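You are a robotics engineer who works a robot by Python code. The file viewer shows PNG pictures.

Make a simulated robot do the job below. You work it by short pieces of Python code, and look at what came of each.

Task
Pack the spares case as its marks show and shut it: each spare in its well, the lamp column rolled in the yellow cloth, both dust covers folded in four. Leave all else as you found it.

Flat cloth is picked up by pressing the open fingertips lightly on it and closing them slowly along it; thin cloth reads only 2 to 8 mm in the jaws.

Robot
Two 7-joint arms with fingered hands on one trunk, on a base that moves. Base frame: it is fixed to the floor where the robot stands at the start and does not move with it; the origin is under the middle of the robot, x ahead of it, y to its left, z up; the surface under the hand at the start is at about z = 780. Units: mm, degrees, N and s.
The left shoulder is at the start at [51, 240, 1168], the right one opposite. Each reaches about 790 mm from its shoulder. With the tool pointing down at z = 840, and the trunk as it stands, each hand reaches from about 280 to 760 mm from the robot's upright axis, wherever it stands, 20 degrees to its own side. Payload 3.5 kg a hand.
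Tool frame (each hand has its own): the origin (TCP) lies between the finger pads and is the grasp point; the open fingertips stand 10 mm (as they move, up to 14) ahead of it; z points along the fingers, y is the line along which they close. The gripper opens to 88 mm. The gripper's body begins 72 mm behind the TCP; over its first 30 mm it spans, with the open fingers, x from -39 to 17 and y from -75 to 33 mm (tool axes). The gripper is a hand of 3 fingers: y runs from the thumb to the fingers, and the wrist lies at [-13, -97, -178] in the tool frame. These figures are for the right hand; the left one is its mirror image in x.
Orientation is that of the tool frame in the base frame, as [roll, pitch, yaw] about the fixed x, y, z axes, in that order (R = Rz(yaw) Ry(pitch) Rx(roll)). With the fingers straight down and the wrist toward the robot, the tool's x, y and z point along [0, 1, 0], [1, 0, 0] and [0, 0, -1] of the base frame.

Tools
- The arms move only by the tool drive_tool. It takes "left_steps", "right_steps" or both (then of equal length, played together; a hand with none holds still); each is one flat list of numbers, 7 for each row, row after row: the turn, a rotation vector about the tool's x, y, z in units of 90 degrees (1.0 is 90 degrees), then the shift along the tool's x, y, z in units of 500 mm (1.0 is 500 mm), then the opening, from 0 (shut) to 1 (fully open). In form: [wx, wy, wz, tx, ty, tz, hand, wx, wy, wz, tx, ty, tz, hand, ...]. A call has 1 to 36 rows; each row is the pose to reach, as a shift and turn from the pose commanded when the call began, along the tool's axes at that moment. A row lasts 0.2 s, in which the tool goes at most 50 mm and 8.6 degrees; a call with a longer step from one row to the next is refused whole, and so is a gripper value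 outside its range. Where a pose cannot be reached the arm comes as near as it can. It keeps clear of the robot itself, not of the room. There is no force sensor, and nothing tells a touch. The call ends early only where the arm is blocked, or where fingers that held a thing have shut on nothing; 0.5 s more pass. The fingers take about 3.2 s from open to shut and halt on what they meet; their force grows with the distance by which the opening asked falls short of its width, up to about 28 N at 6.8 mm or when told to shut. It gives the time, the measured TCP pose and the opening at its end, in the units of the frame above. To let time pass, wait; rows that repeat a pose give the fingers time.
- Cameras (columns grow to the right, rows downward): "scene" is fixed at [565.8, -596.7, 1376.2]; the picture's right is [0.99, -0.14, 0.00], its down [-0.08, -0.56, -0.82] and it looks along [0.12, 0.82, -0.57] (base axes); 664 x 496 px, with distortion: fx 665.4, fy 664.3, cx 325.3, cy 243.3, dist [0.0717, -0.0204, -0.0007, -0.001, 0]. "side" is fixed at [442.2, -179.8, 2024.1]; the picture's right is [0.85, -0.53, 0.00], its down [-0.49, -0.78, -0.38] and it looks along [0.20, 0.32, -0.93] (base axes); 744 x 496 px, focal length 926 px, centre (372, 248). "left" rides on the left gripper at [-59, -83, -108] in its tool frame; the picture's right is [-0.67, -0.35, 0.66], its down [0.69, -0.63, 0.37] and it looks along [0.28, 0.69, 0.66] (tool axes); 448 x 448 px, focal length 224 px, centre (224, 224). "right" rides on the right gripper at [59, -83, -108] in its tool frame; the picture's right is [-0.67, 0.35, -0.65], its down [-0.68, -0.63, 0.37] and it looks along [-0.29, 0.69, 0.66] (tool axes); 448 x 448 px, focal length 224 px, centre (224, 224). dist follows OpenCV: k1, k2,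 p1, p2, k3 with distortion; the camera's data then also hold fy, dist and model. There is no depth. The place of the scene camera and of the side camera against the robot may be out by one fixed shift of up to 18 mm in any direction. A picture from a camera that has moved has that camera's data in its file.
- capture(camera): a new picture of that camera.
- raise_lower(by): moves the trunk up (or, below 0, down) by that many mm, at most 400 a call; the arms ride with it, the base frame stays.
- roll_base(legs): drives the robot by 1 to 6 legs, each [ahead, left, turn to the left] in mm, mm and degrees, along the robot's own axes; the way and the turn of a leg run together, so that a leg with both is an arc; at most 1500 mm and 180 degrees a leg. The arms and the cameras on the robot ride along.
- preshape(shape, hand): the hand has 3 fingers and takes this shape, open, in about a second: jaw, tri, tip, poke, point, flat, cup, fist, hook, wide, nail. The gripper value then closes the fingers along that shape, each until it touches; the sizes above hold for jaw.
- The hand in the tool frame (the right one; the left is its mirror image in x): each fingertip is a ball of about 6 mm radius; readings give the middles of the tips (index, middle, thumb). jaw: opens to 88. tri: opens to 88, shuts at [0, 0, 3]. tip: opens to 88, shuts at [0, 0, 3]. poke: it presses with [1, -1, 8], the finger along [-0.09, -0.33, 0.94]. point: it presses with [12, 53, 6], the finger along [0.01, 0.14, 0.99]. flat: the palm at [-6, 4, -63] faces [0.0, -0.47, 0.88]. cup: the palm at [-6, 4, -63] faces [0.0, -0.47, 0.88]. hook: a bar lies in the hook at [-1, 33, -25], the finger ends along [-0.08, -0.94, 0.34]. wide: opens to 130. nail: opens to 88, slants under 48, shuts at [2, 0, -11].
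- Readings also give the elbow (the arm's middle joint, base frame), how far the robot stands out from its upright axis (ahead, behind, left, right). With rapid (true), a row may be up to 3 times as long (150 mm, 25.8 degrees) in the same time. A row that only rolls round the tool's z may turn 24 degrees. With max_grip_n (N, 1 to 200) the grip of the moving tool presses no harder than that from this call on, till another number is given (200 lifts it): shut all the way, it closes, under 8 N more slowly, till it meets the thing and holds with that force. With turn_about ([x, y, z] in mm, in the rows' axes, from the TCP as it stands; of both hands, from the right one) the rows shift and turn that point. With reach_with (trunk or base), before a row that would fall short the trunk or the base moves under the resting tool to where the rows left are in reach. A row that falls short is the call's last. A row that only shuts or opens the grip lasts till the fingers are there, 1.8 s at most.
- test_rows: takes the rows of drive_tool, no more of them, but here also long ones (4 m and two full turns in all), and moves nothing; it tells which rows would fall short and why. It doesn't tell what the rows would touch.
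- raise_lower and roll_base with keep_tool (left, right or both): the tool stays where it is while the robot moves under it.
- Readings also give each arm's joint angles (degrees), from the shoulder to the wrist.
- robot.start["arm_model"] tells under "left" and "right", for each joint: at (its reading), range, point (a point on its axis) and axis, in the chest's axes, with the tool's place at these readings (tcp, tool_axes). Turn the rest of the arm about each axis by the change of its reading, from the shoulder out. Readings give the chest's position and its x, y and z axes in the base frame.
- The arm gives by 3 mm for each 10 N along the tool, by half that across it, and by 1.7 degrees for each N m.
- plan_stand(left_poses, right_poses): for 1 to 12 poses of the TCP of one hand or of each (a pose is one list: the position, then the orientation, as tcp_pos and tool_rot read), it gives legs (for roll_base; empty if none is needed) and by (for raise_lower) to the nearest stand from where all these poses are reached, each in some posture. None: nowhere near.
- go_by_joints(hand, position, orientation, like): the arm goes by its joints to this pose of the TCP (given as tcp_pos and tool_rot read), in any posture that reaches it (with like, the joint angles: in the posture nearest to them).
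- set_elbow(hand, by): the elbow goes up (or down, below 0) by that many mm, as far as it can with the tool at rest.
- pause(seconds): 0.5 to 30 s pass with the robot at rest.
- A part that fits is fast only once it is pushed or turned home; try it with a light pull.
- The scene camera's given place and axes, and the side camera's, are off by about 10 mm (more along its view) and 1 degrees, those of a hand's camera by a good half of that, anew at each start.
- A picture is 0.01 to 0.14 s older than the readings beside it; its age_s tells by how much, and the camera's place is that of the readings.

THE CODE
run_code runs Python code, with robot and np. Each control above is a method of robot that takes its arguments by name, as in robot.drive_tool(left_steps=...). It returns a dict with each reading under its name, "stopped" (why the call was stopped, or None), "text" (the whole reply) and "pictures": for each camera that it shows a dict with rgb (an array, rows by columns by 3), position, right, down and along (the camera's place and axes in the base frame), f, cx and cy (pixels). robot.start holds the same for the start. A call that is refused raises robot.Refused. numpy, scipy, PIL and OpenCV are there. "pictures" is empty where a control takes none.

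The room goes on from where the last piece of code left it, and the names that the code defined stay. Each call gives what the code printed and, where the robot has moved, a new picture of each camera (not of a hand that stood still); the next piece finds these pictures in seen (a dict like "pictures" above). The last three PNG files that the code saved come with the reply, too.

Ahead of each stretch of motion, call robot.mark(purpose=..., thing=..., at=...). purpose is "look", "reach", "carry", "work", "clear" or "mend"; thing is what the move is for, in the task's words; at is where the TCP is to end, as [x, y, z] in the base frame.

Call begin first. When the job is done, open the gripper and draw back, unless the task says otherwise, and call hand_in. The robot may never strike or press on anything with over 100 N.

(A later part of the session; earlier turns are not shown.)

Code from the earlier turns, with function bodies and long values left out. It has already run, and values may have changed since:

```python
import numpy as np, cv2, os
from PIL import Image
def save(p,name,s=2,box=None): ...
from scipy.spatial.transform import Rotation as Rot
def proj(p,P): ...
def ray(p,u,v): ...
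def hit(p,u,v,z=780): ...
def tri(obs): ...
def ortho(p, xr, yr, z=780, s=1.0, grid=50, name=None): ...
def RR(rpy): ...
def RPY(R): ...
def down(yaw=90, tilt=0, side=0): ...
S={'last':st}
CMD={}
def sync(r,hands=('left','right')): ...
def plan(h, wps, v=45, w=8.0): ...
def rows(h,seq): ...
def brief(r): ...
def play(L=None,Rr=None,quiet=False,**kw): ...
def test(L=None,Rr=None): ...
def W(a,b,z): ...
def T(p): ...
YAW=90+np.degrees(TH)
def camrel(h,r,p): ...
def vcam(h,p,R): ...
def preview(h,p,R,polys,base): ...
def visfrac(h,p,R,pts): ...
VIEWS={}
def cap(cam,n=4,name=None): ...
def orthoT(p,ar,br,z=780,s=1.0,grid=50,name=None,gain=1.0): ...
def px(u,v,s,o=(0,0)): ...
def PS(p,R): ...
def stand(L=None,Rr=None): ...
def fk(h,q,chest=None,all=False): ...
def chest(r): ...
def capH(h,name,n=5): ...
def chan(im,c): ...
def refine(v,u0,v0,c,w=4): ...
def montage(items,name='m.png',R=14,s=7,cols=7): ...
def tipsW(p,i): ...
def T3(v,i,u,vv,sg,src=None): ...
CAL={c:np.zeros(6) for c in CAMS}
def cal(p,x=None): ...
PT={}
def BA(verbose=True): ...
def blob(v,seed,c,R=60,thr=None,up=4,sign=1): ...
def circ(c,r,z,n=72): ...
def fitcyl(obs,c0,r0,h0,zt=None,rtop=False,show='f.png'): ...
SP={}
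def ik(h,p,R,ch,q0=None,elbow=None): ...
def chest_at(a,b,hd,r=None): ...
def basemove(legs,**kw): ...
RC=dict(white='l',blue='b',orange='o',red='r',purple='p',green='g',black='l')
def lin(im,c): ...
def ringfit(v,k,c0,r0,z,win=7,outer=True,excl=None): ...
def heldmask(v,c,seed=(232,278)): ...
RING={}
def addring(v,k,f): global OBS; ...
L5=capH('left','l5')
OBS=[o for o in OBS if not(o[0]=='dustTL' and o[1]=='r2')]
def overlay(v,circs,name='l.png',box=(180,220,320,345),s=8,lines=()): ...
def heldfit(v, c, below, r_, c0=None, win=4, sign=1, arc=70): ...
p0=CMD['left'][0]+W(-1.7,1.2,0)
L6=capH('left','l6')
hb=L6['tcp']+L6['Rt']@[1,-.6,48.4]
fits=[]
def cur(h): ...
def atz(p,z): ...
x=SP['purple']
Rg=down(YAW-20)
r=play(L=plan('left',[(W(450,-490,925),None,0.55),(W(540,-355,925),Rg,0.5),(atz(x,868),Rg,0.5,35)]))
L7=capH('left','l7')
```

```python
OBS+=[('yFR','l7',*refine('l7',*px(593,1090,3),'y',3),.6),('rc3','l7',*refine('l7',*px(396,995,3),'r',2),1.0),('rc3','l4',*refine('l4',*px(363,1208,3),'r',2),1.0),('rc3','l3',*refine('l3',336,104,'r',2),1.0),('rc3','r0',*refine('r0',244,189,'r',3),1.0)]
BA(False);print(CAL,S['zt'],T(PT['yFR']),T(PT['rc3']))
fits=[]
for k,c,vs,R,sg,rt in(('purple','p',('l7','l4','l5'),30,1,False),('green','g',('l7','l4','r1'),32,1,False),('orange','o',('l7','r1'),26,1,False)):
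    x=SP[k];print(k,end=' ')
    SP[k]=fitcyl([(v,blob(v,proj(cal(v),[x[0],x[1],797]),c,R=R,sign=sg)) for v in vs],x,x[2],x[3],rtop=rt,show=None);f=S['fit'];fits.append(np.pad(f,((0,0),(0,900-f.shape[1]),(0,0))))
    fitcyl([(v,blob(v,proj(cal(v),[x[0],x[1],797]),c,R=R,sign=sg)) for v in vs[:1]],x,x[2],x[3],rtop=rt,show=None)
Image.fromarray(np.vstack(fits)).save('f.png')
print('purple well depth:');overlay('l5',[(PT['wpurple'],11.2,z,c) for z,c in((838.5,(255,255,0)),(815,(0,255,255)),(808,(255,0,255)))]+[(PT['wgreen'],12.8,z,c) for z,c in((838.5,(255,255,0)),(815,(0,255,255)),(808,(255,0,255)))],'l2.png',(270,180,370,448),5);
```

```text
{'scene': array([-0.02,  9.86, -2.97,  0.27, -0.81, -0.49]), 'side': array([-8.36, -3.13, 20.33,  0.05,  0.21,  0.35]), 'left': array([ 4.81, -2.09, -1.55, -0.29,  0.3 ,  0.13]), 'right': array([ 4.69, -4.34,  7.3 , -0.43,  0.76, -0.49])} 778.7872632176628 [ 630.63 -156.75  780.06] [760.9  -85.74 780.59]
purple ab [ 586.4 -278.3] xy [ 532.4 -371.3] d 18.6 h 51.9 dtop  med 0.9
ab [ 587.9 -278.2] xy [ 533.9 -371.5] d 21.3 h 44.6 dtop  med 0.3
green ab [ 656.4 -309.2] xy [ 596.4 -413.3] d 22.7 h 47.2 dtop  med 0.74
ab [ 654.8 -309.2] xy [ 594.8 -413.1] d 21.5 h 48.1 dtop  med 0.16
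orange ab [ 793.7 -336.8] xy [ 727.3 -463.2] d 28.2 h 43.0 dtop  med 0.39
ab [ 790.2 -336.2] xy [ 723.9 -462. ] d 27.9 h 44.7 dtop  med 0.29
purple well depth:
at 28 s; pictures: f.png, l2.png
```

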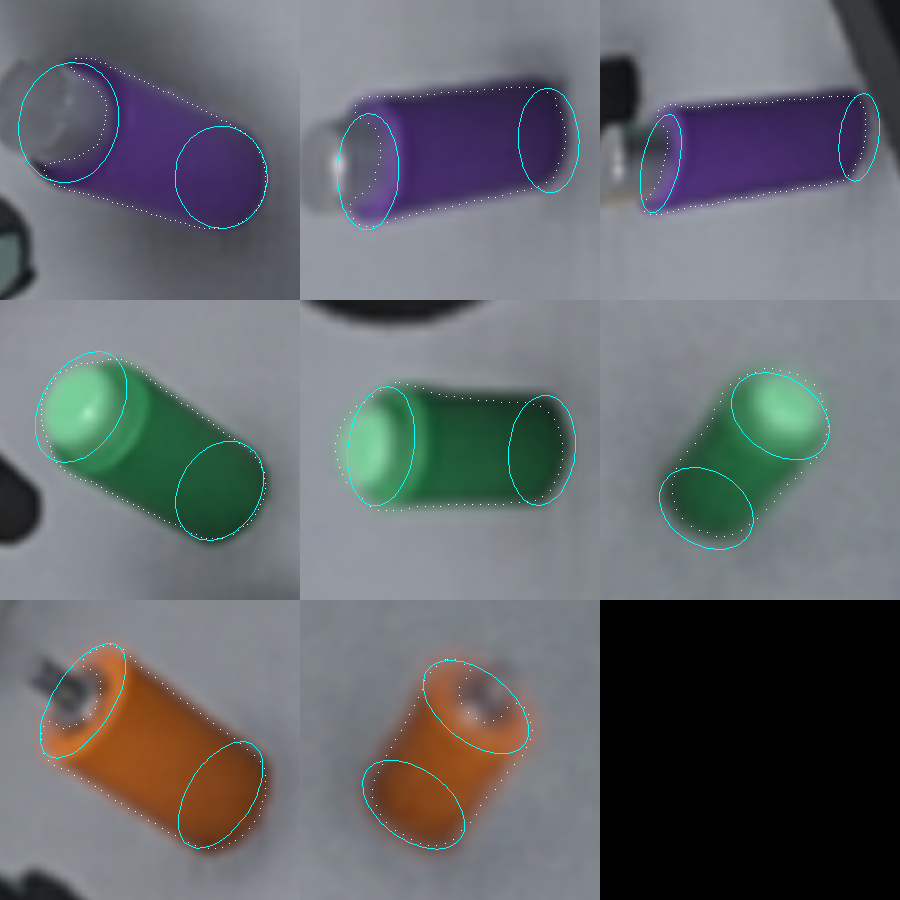

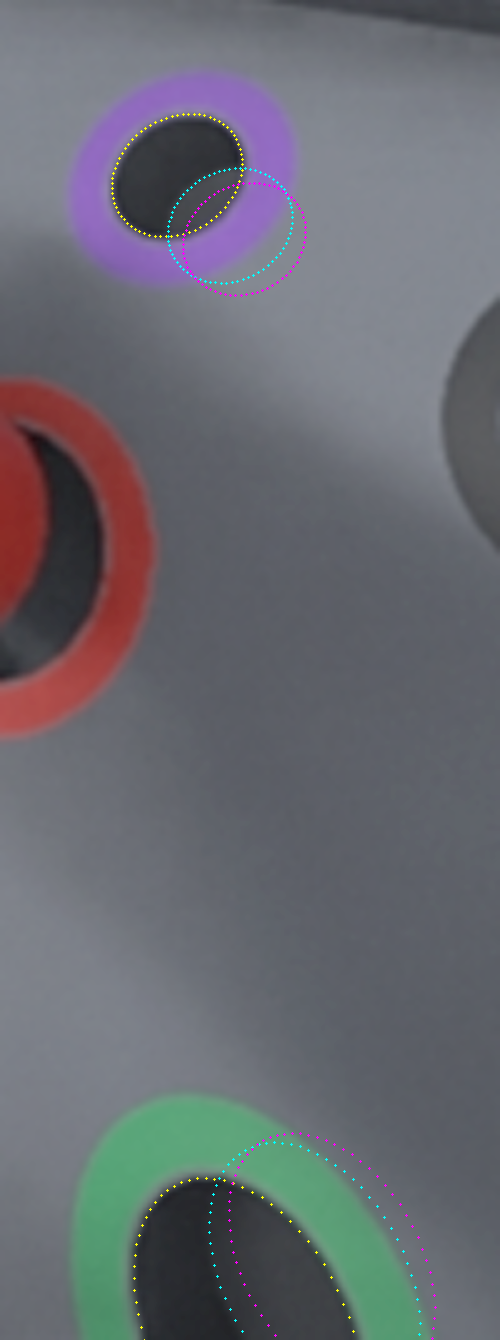

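```python
HELD={}
def pick(k,xy,zg,g0,h='left',force=12):
    R=CMD[h][1];sx=1 if h=='left' else -1;p=atz(xy,zg)-R@[1.2*sx,-0.8,0]
    robot.mark(purpose='reach',thing=k+' spare',at=list(p))
    r=play(**{'L' if h=='left' else 'Rr':plan(h,[(p+[0,0,25],None,g0,25),(p,None,g0,15),(None,None,0)])},max_grip_n=force,quiet=True)
    HELD[k]=r[h+'_tcp_pos'][2]-S['zt'];print('grip',r[h+'_grip_width'],r[h+'_fingertips'],'below',HELD[k],r[h+'_tcp_pos'])
    return r
def carry(k,yaw,via=(),gap=7,off=(1.2,-0.8,0)):
    R=down(YAW+yaw);w=PT['w'+k];p=atz(w,838.5+gap+HELD[k]-1)-R@np.array(off);zc=887+HELD[k]+22
    robot.mark(purpose='carry',thing=k+' spare',at=list(atz(p,814.5+HELD[k])))
    c=cur('left');wp=[(c+[0,0,25],None,0,25)]+list(via)+[(atz(p,max(zc-15,p[2]+25)),R,0),(p+[0,0,12],R,0,30),(p,R,0,12)]
    return play(L=plan('left',wp))
r=pick('purple',W(588,-278,0),818.5,0.45)
capH('left','l8')
if r['left_grip_width']>8:
    zc=887+HELD['purple']+22
    r=carry('purple',-35,via=[(W(570,-320,zc-15),None,0),(W(530,-400,zc),down(YAW-26),0)])
    L9=capH('left','l9');print(r['left_fingertips']);save(L9,'l.png',3)
```

```text
grip 9.5 [[-6.6, 11.2, 4.3], [9.9, 11.1, 2.6], [0.8, -15.4, 3.3]] below 39.91273678233722 [533.8, -372.6, 818.7]
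t=34.0 stop=None
 left: [327.9, -648.5, 884.9] [-179.9, 0.0, 45.6] w=9.5 el=[333.0, -295.0, 1007.0] q=[61.1, 13.1, -55.8, 93.2, 54.7, -105.3, 93.6]
 right: [-125.0, -917.8, 1060.5] [-179.9, 29.9, 30.3] w=87.9 el=[-372.0, -756.0, 1118.0] q=[-35.9, 68.3, 60.3, 143.2, 98.5, -133.7, 81.4]
 base=[-57.1, -336.4, -30.4] chest=[-51.1, -342.5, 1170.8] trunk=[-247.0, 207.0]
[[-4.6, 11.8, 3.5], [9.0, 10.9, 2.7], [0.2, -14.3, 3.4]]
at 34 s; pictures: scene, left, side, l.png
```

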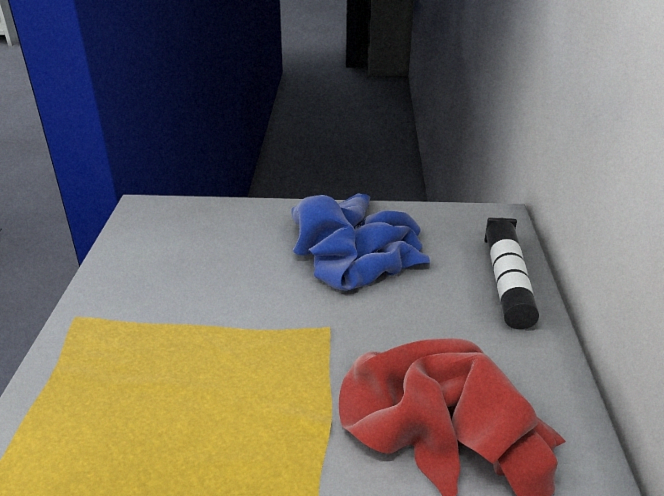

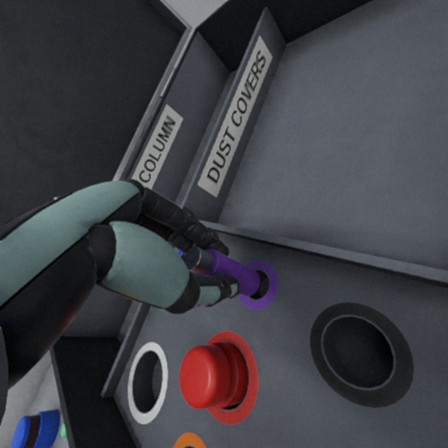

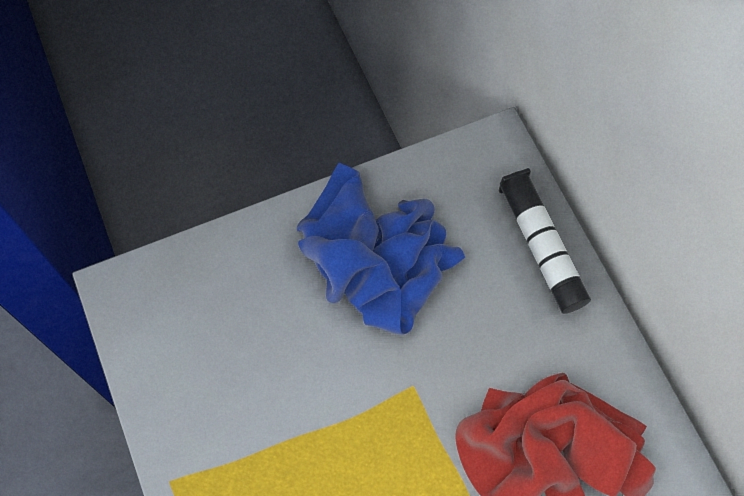

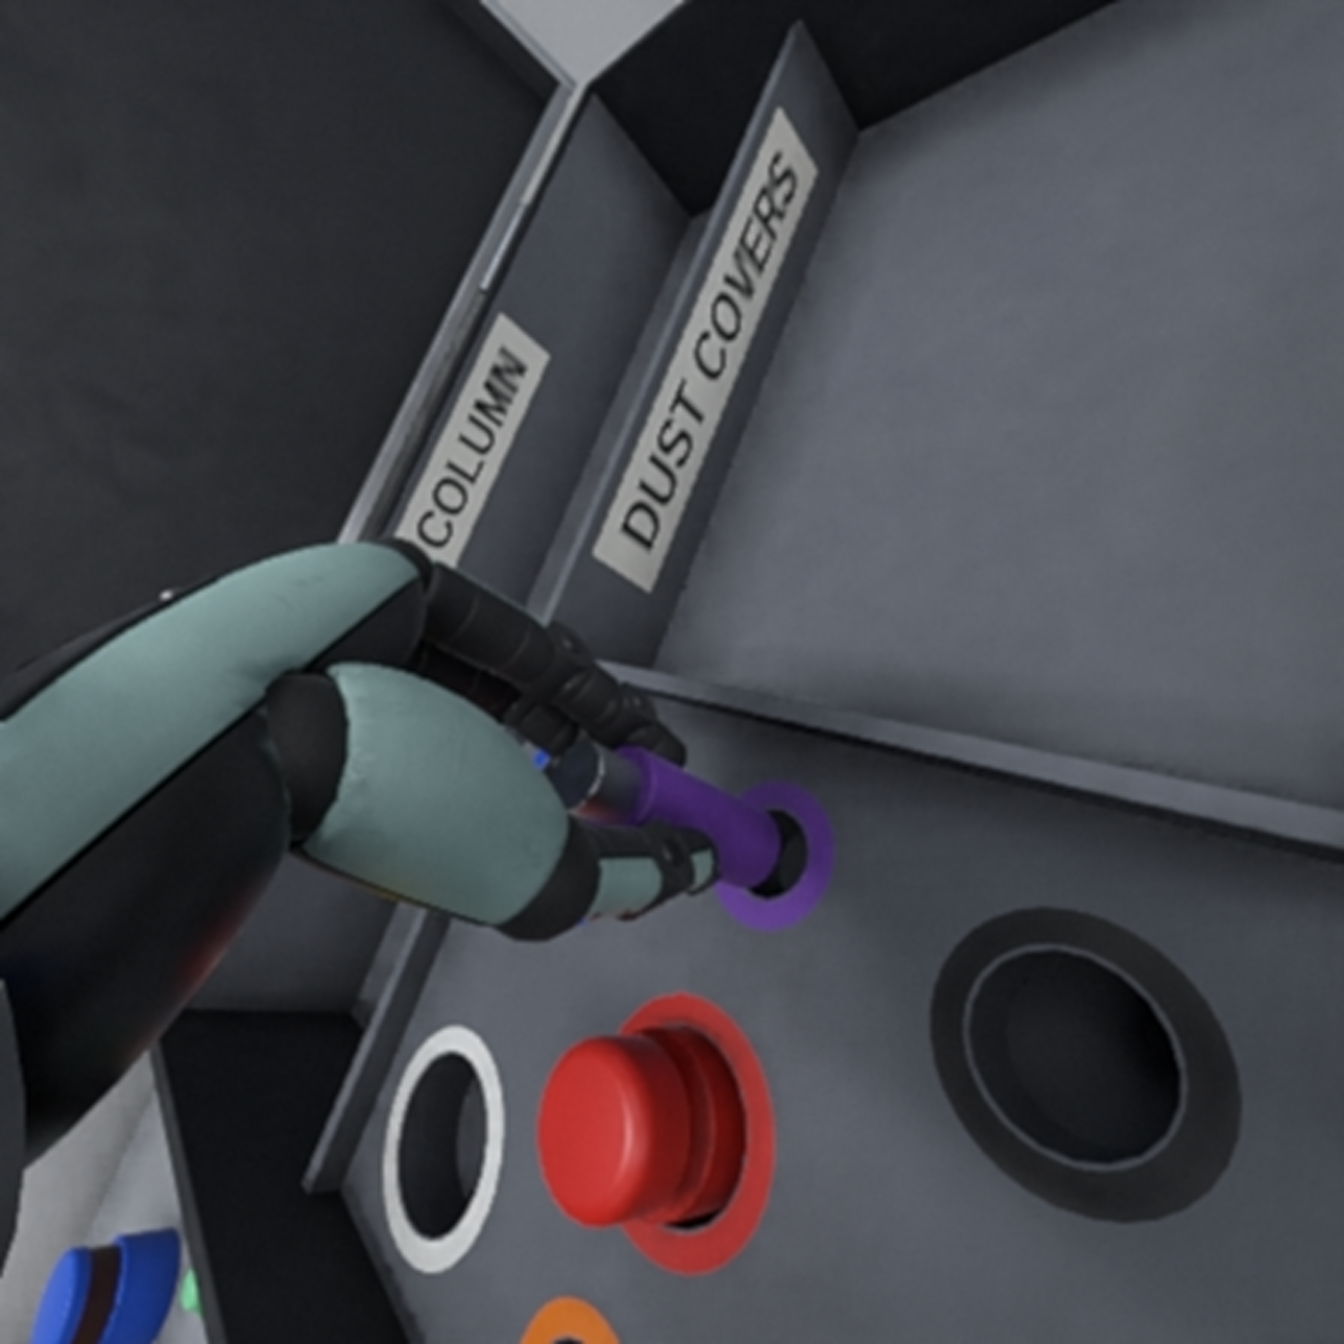

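```python
def exmask(v,c,r_,z0,z1):
    p=cal(v);m=np.zeros((448,448),np.uint8);uv=proj(p,np.vstack([circ(c,r_+2,z0),circ(c,r_+2,z1)]));cv2.fillPoly(m,[cv2.convexHull(uv.round().astype(np.int32))],1)
    th=proj(p,np.vstack([circ(tipsW(p,2),9,tipsW(p,2)[2]-6),circ(p['tcp']+p['Rt']@[0,p['tips'][2][1]-14,0],12,p['tcp'][2]+30)]));cv2.fillPoly(m,[cv2.convexHull(th.round().astype(np.int32))],1)
    return m
def align(v,k,rp,hp,rring,c=None,sign=1):
    p=VIEWS[v];c0=p['tcp']+p['Rt']@[1.2,-0.8,0]
    hb=heldfit(v,c or RC[k],HELD[k],rp,c0=c0,sign=sign,win=3,arc=55)
    f=ringfit(v,k,PT['w'+k],rring,838.5,excl=exmask(v,hb,rp,hb[2],hb[2]+hp),win=2.5)
    print('well',T(f[0]),f[1:],'BA',T(PT['w'+k]),'delta ab',T(f[0]-hb)[:2])
    overlay(v,[(hb,rp,hb[2],(0,255,255)),(hb,rp,hb[2]+hp,(0,255,255)),(f[0],rring-8,838.5,(255,255,0)),(f[0],f[1],838.5,(255,255,0))],box=(170,215,320,345))
    return f[0]-hb
d=align('l9','purple',9.5,46,19.3)
for k in('black','white','red'):
    f=ringfit('l9',k,PT['w'+k],RING['l4' if k!='black' else 'l5',k][1]-.5,838.5,win=3);print(k,T(f[0]),f[1:],T(PT['w'+k]));addring('l9',k,f)
```

```text
held: tool [ 2.9  0.9 39.9] ab [ 432.8 -583.6  845. ] n 59
well [ 431.28 -583.85  838.5 ] (np.float64(19.34903564990231), np.float64(0.6916666666666667)) BA [ 431.25 -583.51  838.62] delta ab [-1.51 -0.22]
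black [ 356.68 -571.47  838.5 ] (np.float64(24.624988714985268), np.float64(1.0)) [ 356.22 -570.56  839.9 ]
white [ 517.66 -457.52  838.5 ] (np.float64(33.3205581856014), np.float64(0.95)) [ 517.87 -457.84  838.48]
red [ 432.17 -514.4   838.5 ] (np.float64(29.20093683403136), np.float64(0.35)) [ 431.81 -513.99  838.9 ]
at 34 s; pictures: l.png
```

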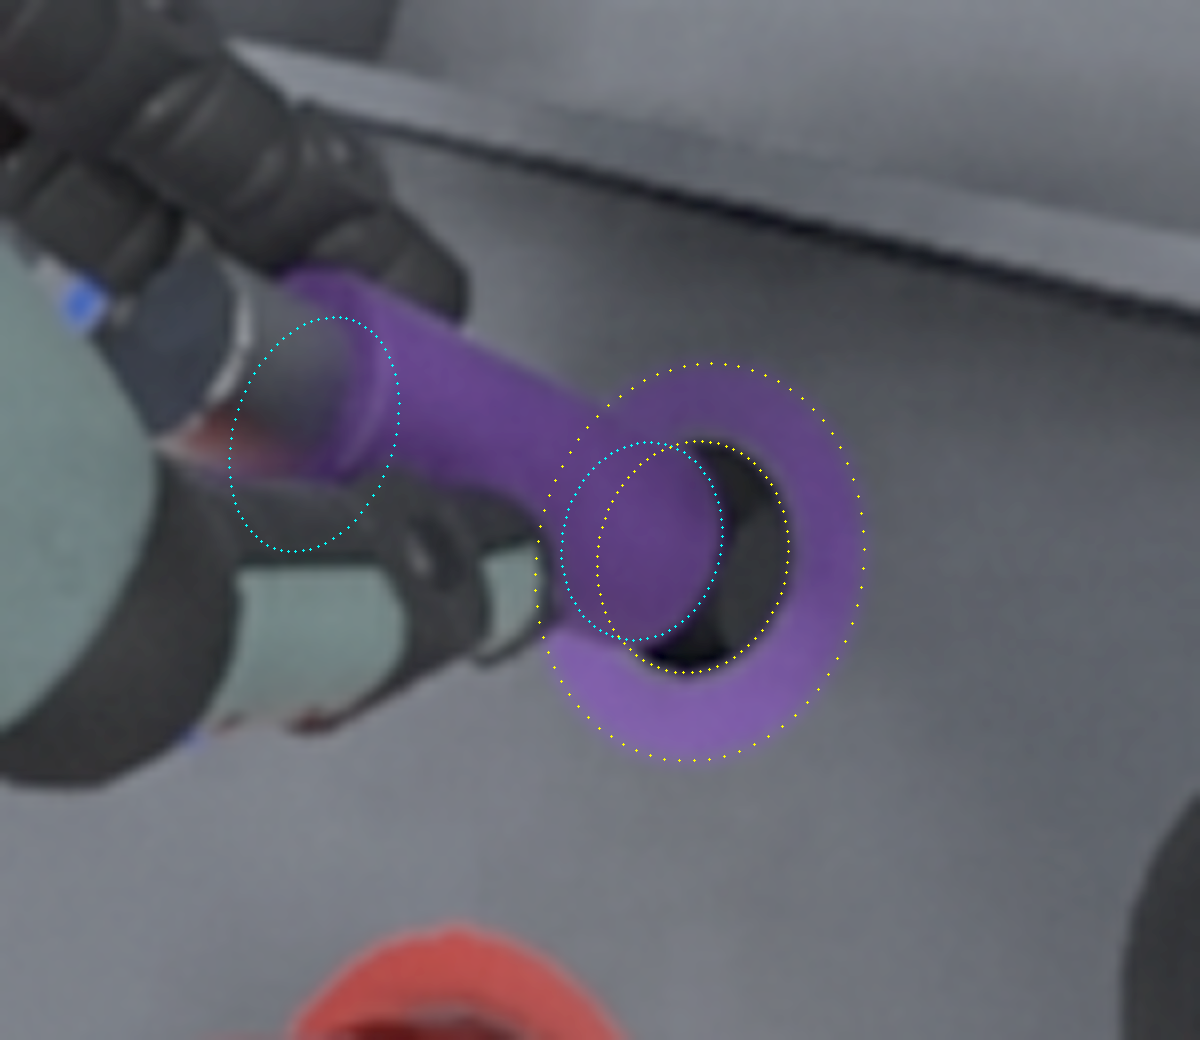

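```python
def cyl_overlay(v,cb,ct,rp,box=(170,215,300,320),s=7,tips=True):
    p=cal(v);im=cv2.resize(p['rgb'][box[1]:box[3],box[0]:box[2]],None,fx=s,fy=s,interpolation=cv2.INTER_CUBIC);im=(255*(im/255.)**0.6).astype(np.uint8)
    f=lambda P:((proj(p,P)-box[:2]+.5)*s-.5)
    uv=f(np.vstack([circ(cb,rp,cb[2]),circ(ct,rp,ct[2])])).round().astype(np.int32)
    cv2.polylines(im,[cv2.convexHull(uv),uv[72:]],True,(0,255,255),1)
    if tips:
      for i in range(3):
        X=tipsW(p,i);cv2.circle(im,tuple(f(X).round().astype(int)),int(6*224/((X-p['position'])@p['along'])*s),(255,255,0),1)
    return im
ims=[]
for v in('l8','l9'):
    p=VIEWS[v];ims.append(cyl_overlay(v,p['tcp']+p['Rt']@[2.9,.9,39.9],p['tcp']+p['Rt']@[1.5,-.8,-7],9.5))
ims2=[cyl_overlay('l7',W(588,-278,779),W(588,-278,826),9.5,box=(210,230,340,335)),cyl_overlay('l5',hb:=L5['tcp']+L5['Rt']@[1,-.6,48.4],hb+[0,0,30],19,box=(170,215,300,320))]
Image.fromarray(np.vstack([np.hstack(ims),np.hstack(ims2)])).save('f.png')
```

```text
at 34 s; pictures: f.png
```

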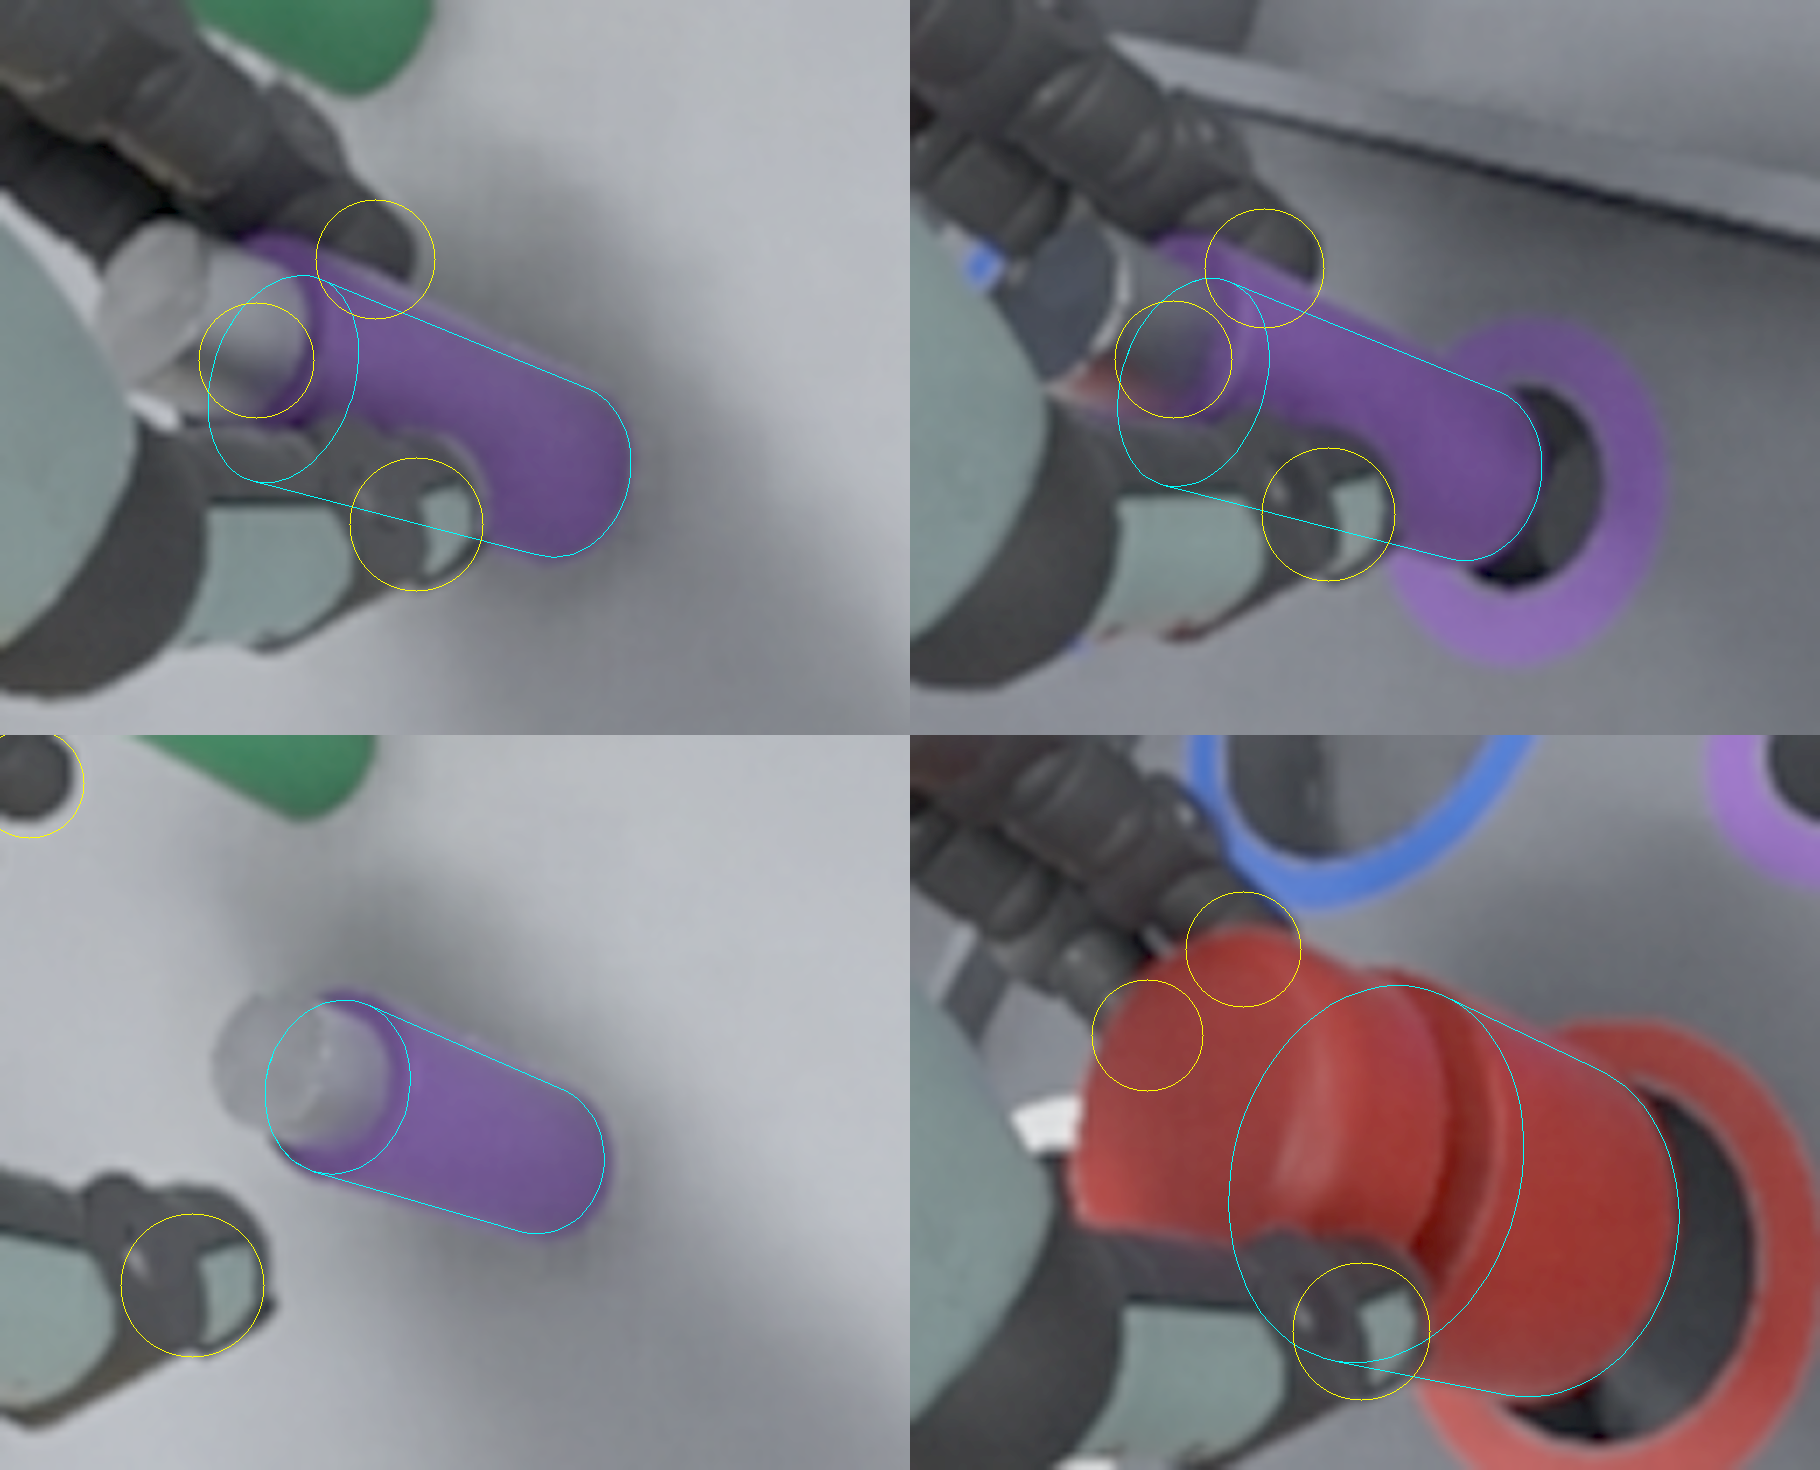

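```python
def insert(k,d,tilt=0,side=0,floor=814.5,hb=(2,0)):
    p,R,_=CMD['left'];meas=np.array(S['last']['left_tcp_pos']);dz=meas[2]-p[2]
    b=np.array([hb[0],hb[1],HELD[k]]);B=p+R@b+np.r_[d[:2],0]
    R2=R@Rot.from_rotvec(np.radians([-tilt,side,0])).as_matrix()
    f=lambda z:atz(B,z-dz)-R2@b
    return play(L=plan('left',[(f(842),R2,0),(f(832),R2,0,5),(f(floor+0.5),R2,0,9)]))
d=align('l9','purple',10.0,46,19.3)
r=insert('purple',d,tilt=2.5,hb=(3,1))
L10=capH('left','l10');print(r['left_fingertips']);save(L10,'l.png',7,(170,215,320,345))
```

```text
held: tool [ 3.2  1.3 39.9] ab [ 433.3 -583.6  845. ] n 59
well [ 431.29 -583.85  838.5 ] (np.float64(19.35331077797607), np.float64(0.6916666666666667)) BA [ 431.25 -583.51  838.62] delta ab [-2.05 -0.28]
t=35.8 stop=None
 left: [325.1, -646.5, 854.8] [177.7, 0.0, 45.6] w=9.2 el=[327.0, -285.0, 993.0] q=[58.1, 13.4, -59.4, 92.8, 47.1, -99.4, 93.4]
 right: [-124.8, -917.6, 1060.6] [-179.9, 30.0, 30.3] w=87.9 el=[-372.0, -756.0, 1118.0] q=[-35.9, 68.3, 60.3, 143.2, 98.5, -133.7, 81.4]
 base=[-57.1, -336.4, -30.4] chest=[-50.9, -342.3, 1170.8] trunk=[-247.0, 207.0]
[[-4.6, 11.8, 3.5], [9.0, 12.4, 2.9], [1.1, -14.9, 3.3]]
at 36 s; pictures: scene, left, side, l.png
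```

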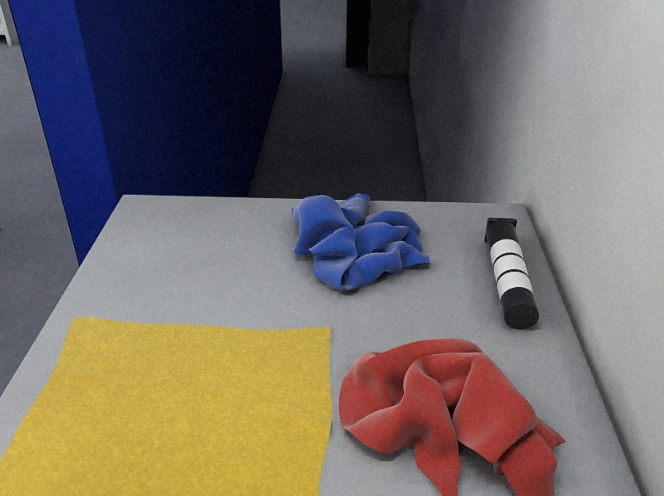

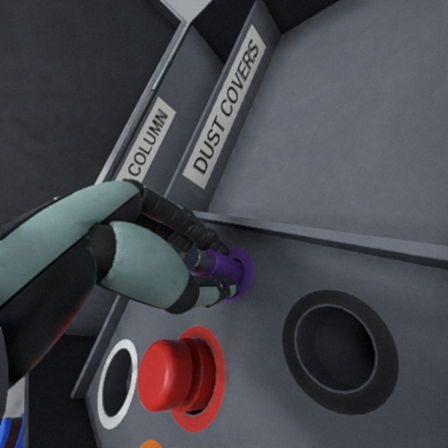

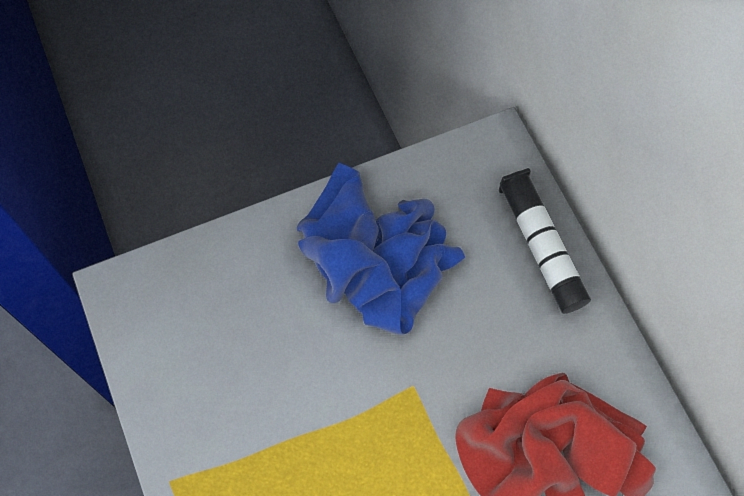

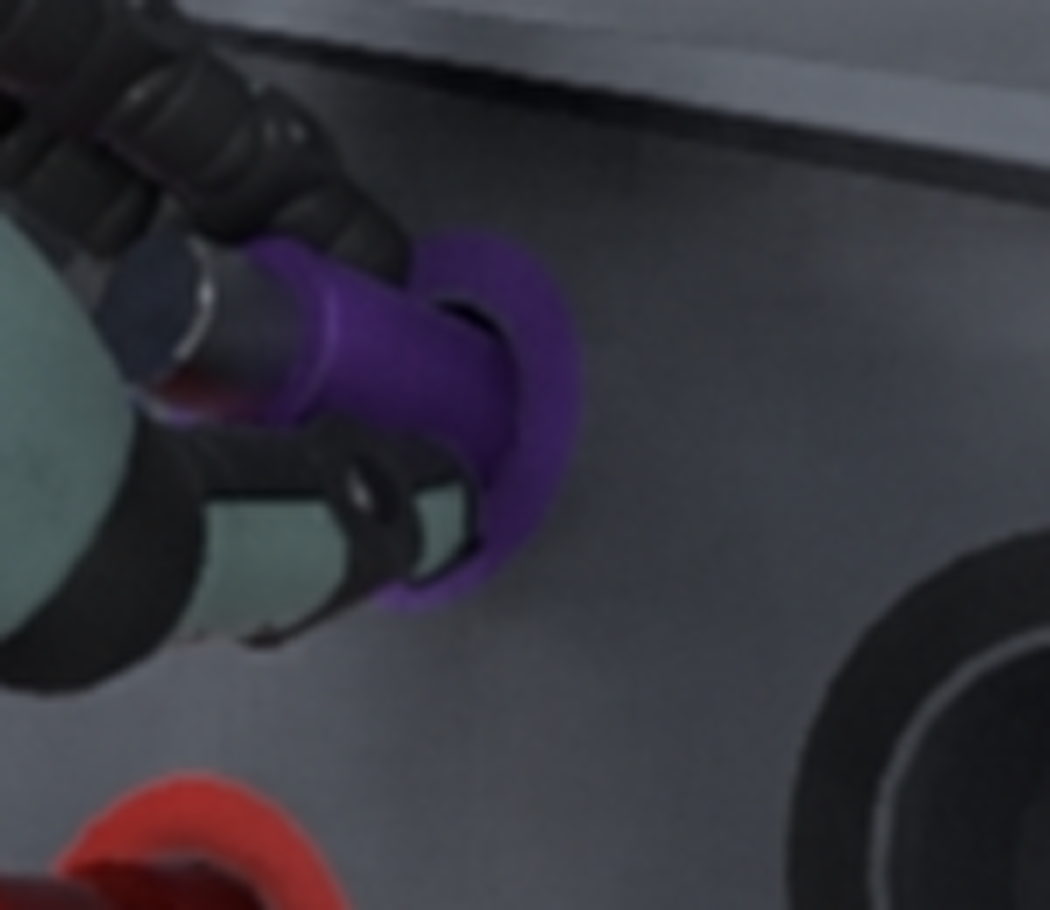

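```python
def leave(k,g,nxt,xy,yaw,g2,via,zh=865):
    c=cur('left');robot.mark(purpose='clear',thing=k+' spare',at=list(atz(c,892)))
    play(L=plan('left',[(None,None,g),(atz(c,892),None,g,35)]),quiet=True)
    robot.mark(purpose='reach',thing=nxt+' spare',at=list(atz(xy,820)));Rg=down(YAW+yaw)
    return play(L=plan('left',[(via[0],None,g)]+[(v,Rg,g2) for v in via[1:]]+[(atz(xy,zh),Rg,g2,35)]))
r=leave('purple',0.36,'green',W(655,-309,0),-15,0.48,[W(460,-545,925),W(600,-360,920)])
capH('left','l11');x=SP['green']
SP['green']=fitcyl([('l11',blob('l11',proj(cal('l11'),W(655,-309,797)),'g',R=45))],x,11,45)
```

```text
t=41.2 stop=None
 left: [595.3, -412.9, 865.1] [-179.9, 0.2, 65.3] w=41.4 el=[376.0, -106.0, 1026.0] q=[46.5, 46.9, -36.1, 88.8, 58.2, -82.0, 68.8]
 right: [-124.6, -917.1, 1061.0] [-180.0, 30.0, 30.2] w=87.9 el=[-372.0, -756.0, 1117.0] q=[-35.8, 68.2, 60.4, 143.1, 98.5, -133.6, 81.1]
 base=[-57.1, -336.4, -30.4] chest=[-50.2, -341.2, 1170.5] trunk=[-247.0, 207.0]
ab [ 654.8 -308.5] xy [ 594.9 -412.3] d 22.8 h 44.9 dtop  med 0.27
at 41 s; pictures: scene, left, side, f.png
```

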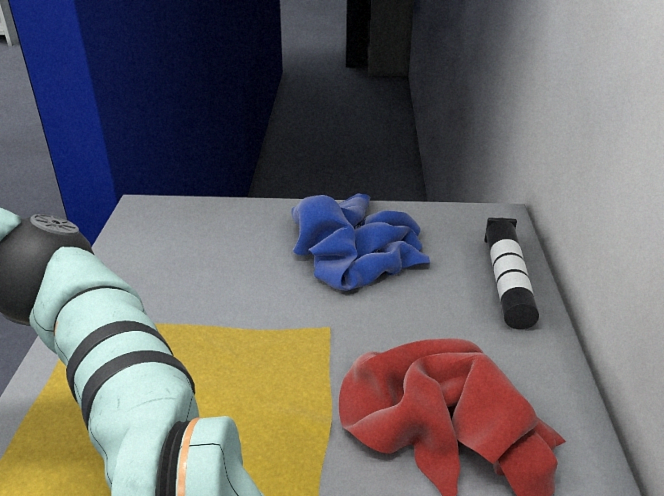

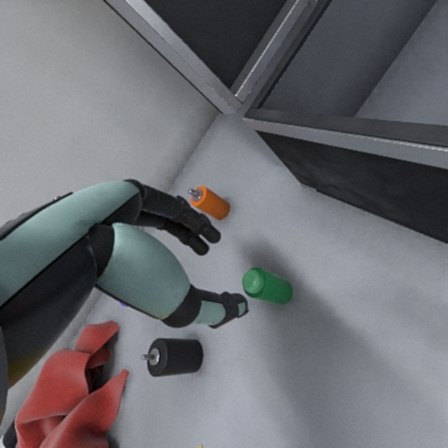

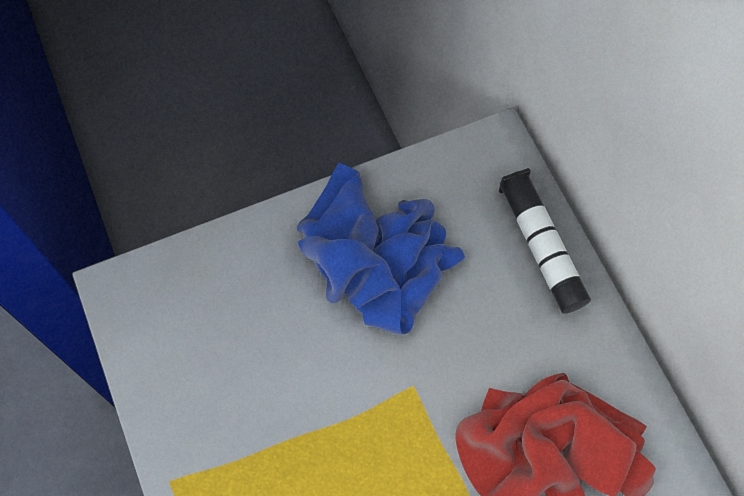

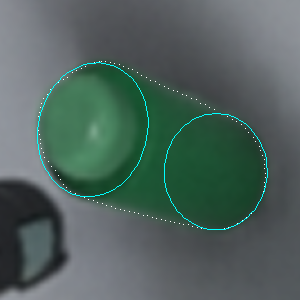

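```python
def pick(k,xy,zg,g0,h='left',force=12,off=(2.0,1.2,0)):
    R=CMD[h][1];p=atz(xy,zg)-R@np.array(off)
    robot.mark(purpose='reach',thing=k+' spare',at=list(p))
    r=play(**{'L' if h=='left' else 'Rr':plan(h,[(p+[0,0,25],None,g0,25),(p,None,g0,15),(None,None,0)])},max_grip_n=force,quiet=True)
    HELD[k]=r[h+'_tcp_pos'][2]-S['zt'];print('grip',r[h+'_grip_width'],r[h+'_fingertips'],'below',HELD[k],r[h+'_tcp_pos'])
    return r
r=pick('green',SP['green'],816,0.45)
capH('left','l12')
if r['left_grip_width']>8:
    zc=887+HELD['green']+22
    r=carry('green',-22,via=[(W(600,-325,zc-25),None,0),(W(500,-375,zc),down(YAW-20),0)],off=(2,1.2,0))
    capH('left','l13');print(r['left_fingertips']);d=align('l13','green',11.2,40,20.8)
```

```text
grip 15.7 [[-4.5, 13.2, 3.7], [10.8, 12.6, 4.5], [-1.5, -16.3, 2.9]] below 37.51273678233713 [593.2, -413.8, 816.3]
t=47.2 stop=None
 left: [274.7, -509.2, 882.6] [-179.8, -0.1, 58.5] w=14.8 el=[372.0, -221.0, 1020.0] q=[59.8, 29.6, -70.4, 126.8, 72.9, -134.0, 141.8]
 right: [-124.9, -917.5, 1060.7] [-179.9, 30.0, 30.3] w=87.9 el=[-372.0, -756.0, 1118.0] q=[-35.8, 68.3, 60.3, 143.1, 98.4, -133.6, 81.3]
 base=[-57.1, -336.4, -30.4] chest=[-51.0, -341.7, 1170.7] trunk=[-247.0, 207.0]
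[[-4.5, 13.2, 3.7], [8.9, 12.9, 3.8], [1.1, -17.1, 2.3]]
held: tool [ 1.1  0.8 37.5] ab [ 356.1 -456.1  845.1] n 50
well [ 356.86 -455.05  838.5 ] (np.float64(20.814116413237493), np.float64(0.625)) BA [ 357.22 -455.45  838.85] delta ab [0.79 1.01]
at 47 s; pictures: scene, left, side, l.png
```

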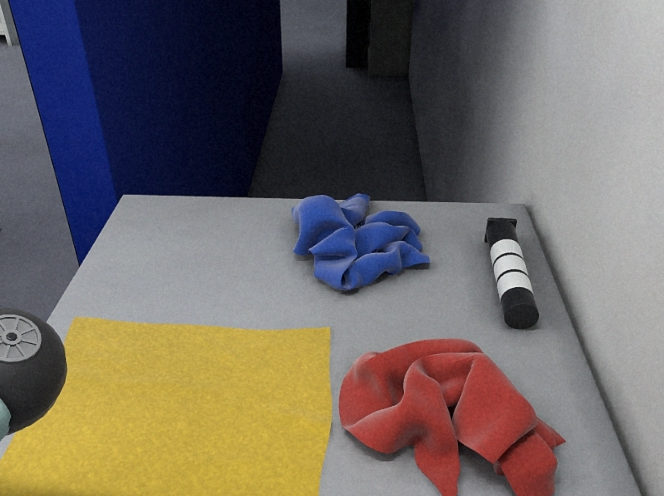

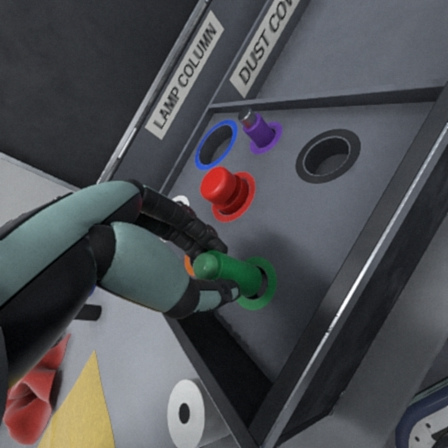

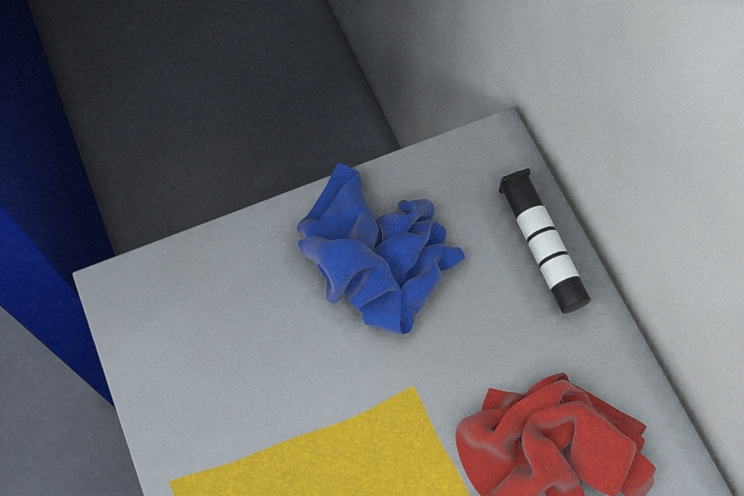

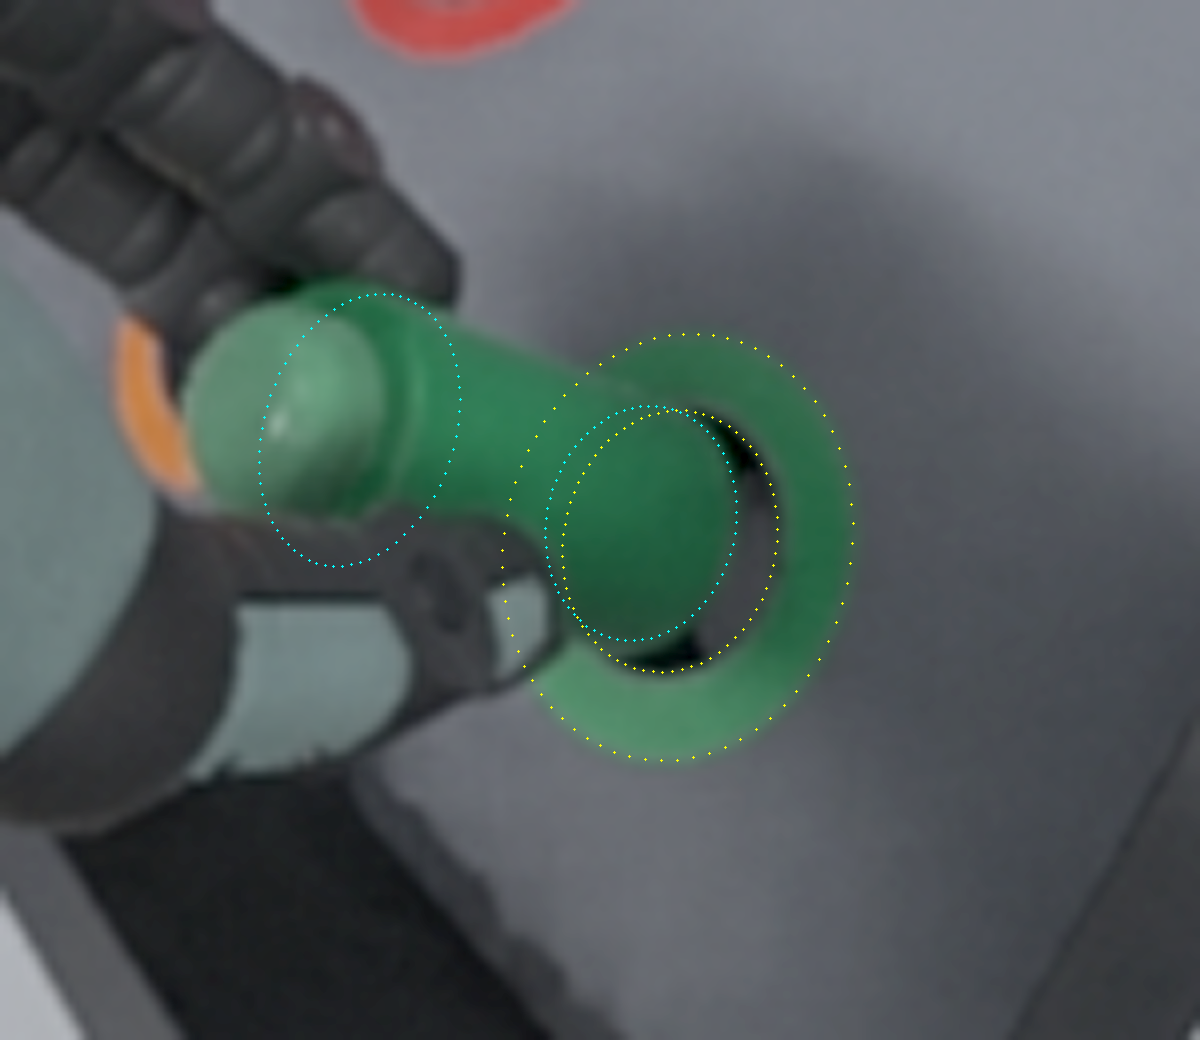

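```python
r=insert('green',d,hb=(1,1))
L14=capH('left','l14');print(r['left_fingertips'])
save((255*(VIEWS['l13']['rgb']/255.)**0.6).astype(np.uint8),'l.png',3)
save((255*(L14['rgb']/255.)**0.6).astype(np.uint8),'l2.png',3)
x=SP['black'];SP['black']=fitcyl([('l11',blob('l11',proj(cal('l11'),W(695,-191,797)),'l',R=40,sign=-1))],x,15.5,46,show=None)
X,e=tri([(cal('r1'),*px(822,1433,5,(0,50))),(cal('l13'),184.5,412.5)]);print('white top',T(X),e)
```

```text
t=48.6 stop=None
 left: [276.1, -508.7, 851.9] [-179.7, -0.1, 58.5] w=15.1 el=[365.0, -213.0, 1007.0] q=[57.0, 29.6, -73.3, 123.9, 64.2, -127.2, 137.2]
 right: [-124.8, -917.4, 1060.7] [-179.9, 30.0, 30.3] w=87.9 el=[-372.0, -756.0, 1117.0] q=[-35.8, 68.3, 60.3, 143.1, 98.4, -133.6, 81.3]
 base=[-57.1, -336.4, -30.4] chest=[-50.9, -341.6, 1170.7] trunk=[-247.0, 207.0]
[[-4.5, 13.2, 3.7], [8.9, 12.9, 3.8], [0.0, -16.4, 3.3]]
ab [ 692.3 -190.8] xy [ 651.3 -302.5] d 31.8 h 47.6 dtop  med 0.21
white top [ 361.54 -327.3   825.85] [array([-0.1,  0.3]), array([-0.1, -0.6])]
at 49 s; pictures: scene, left, side, l.png, l2.png
```

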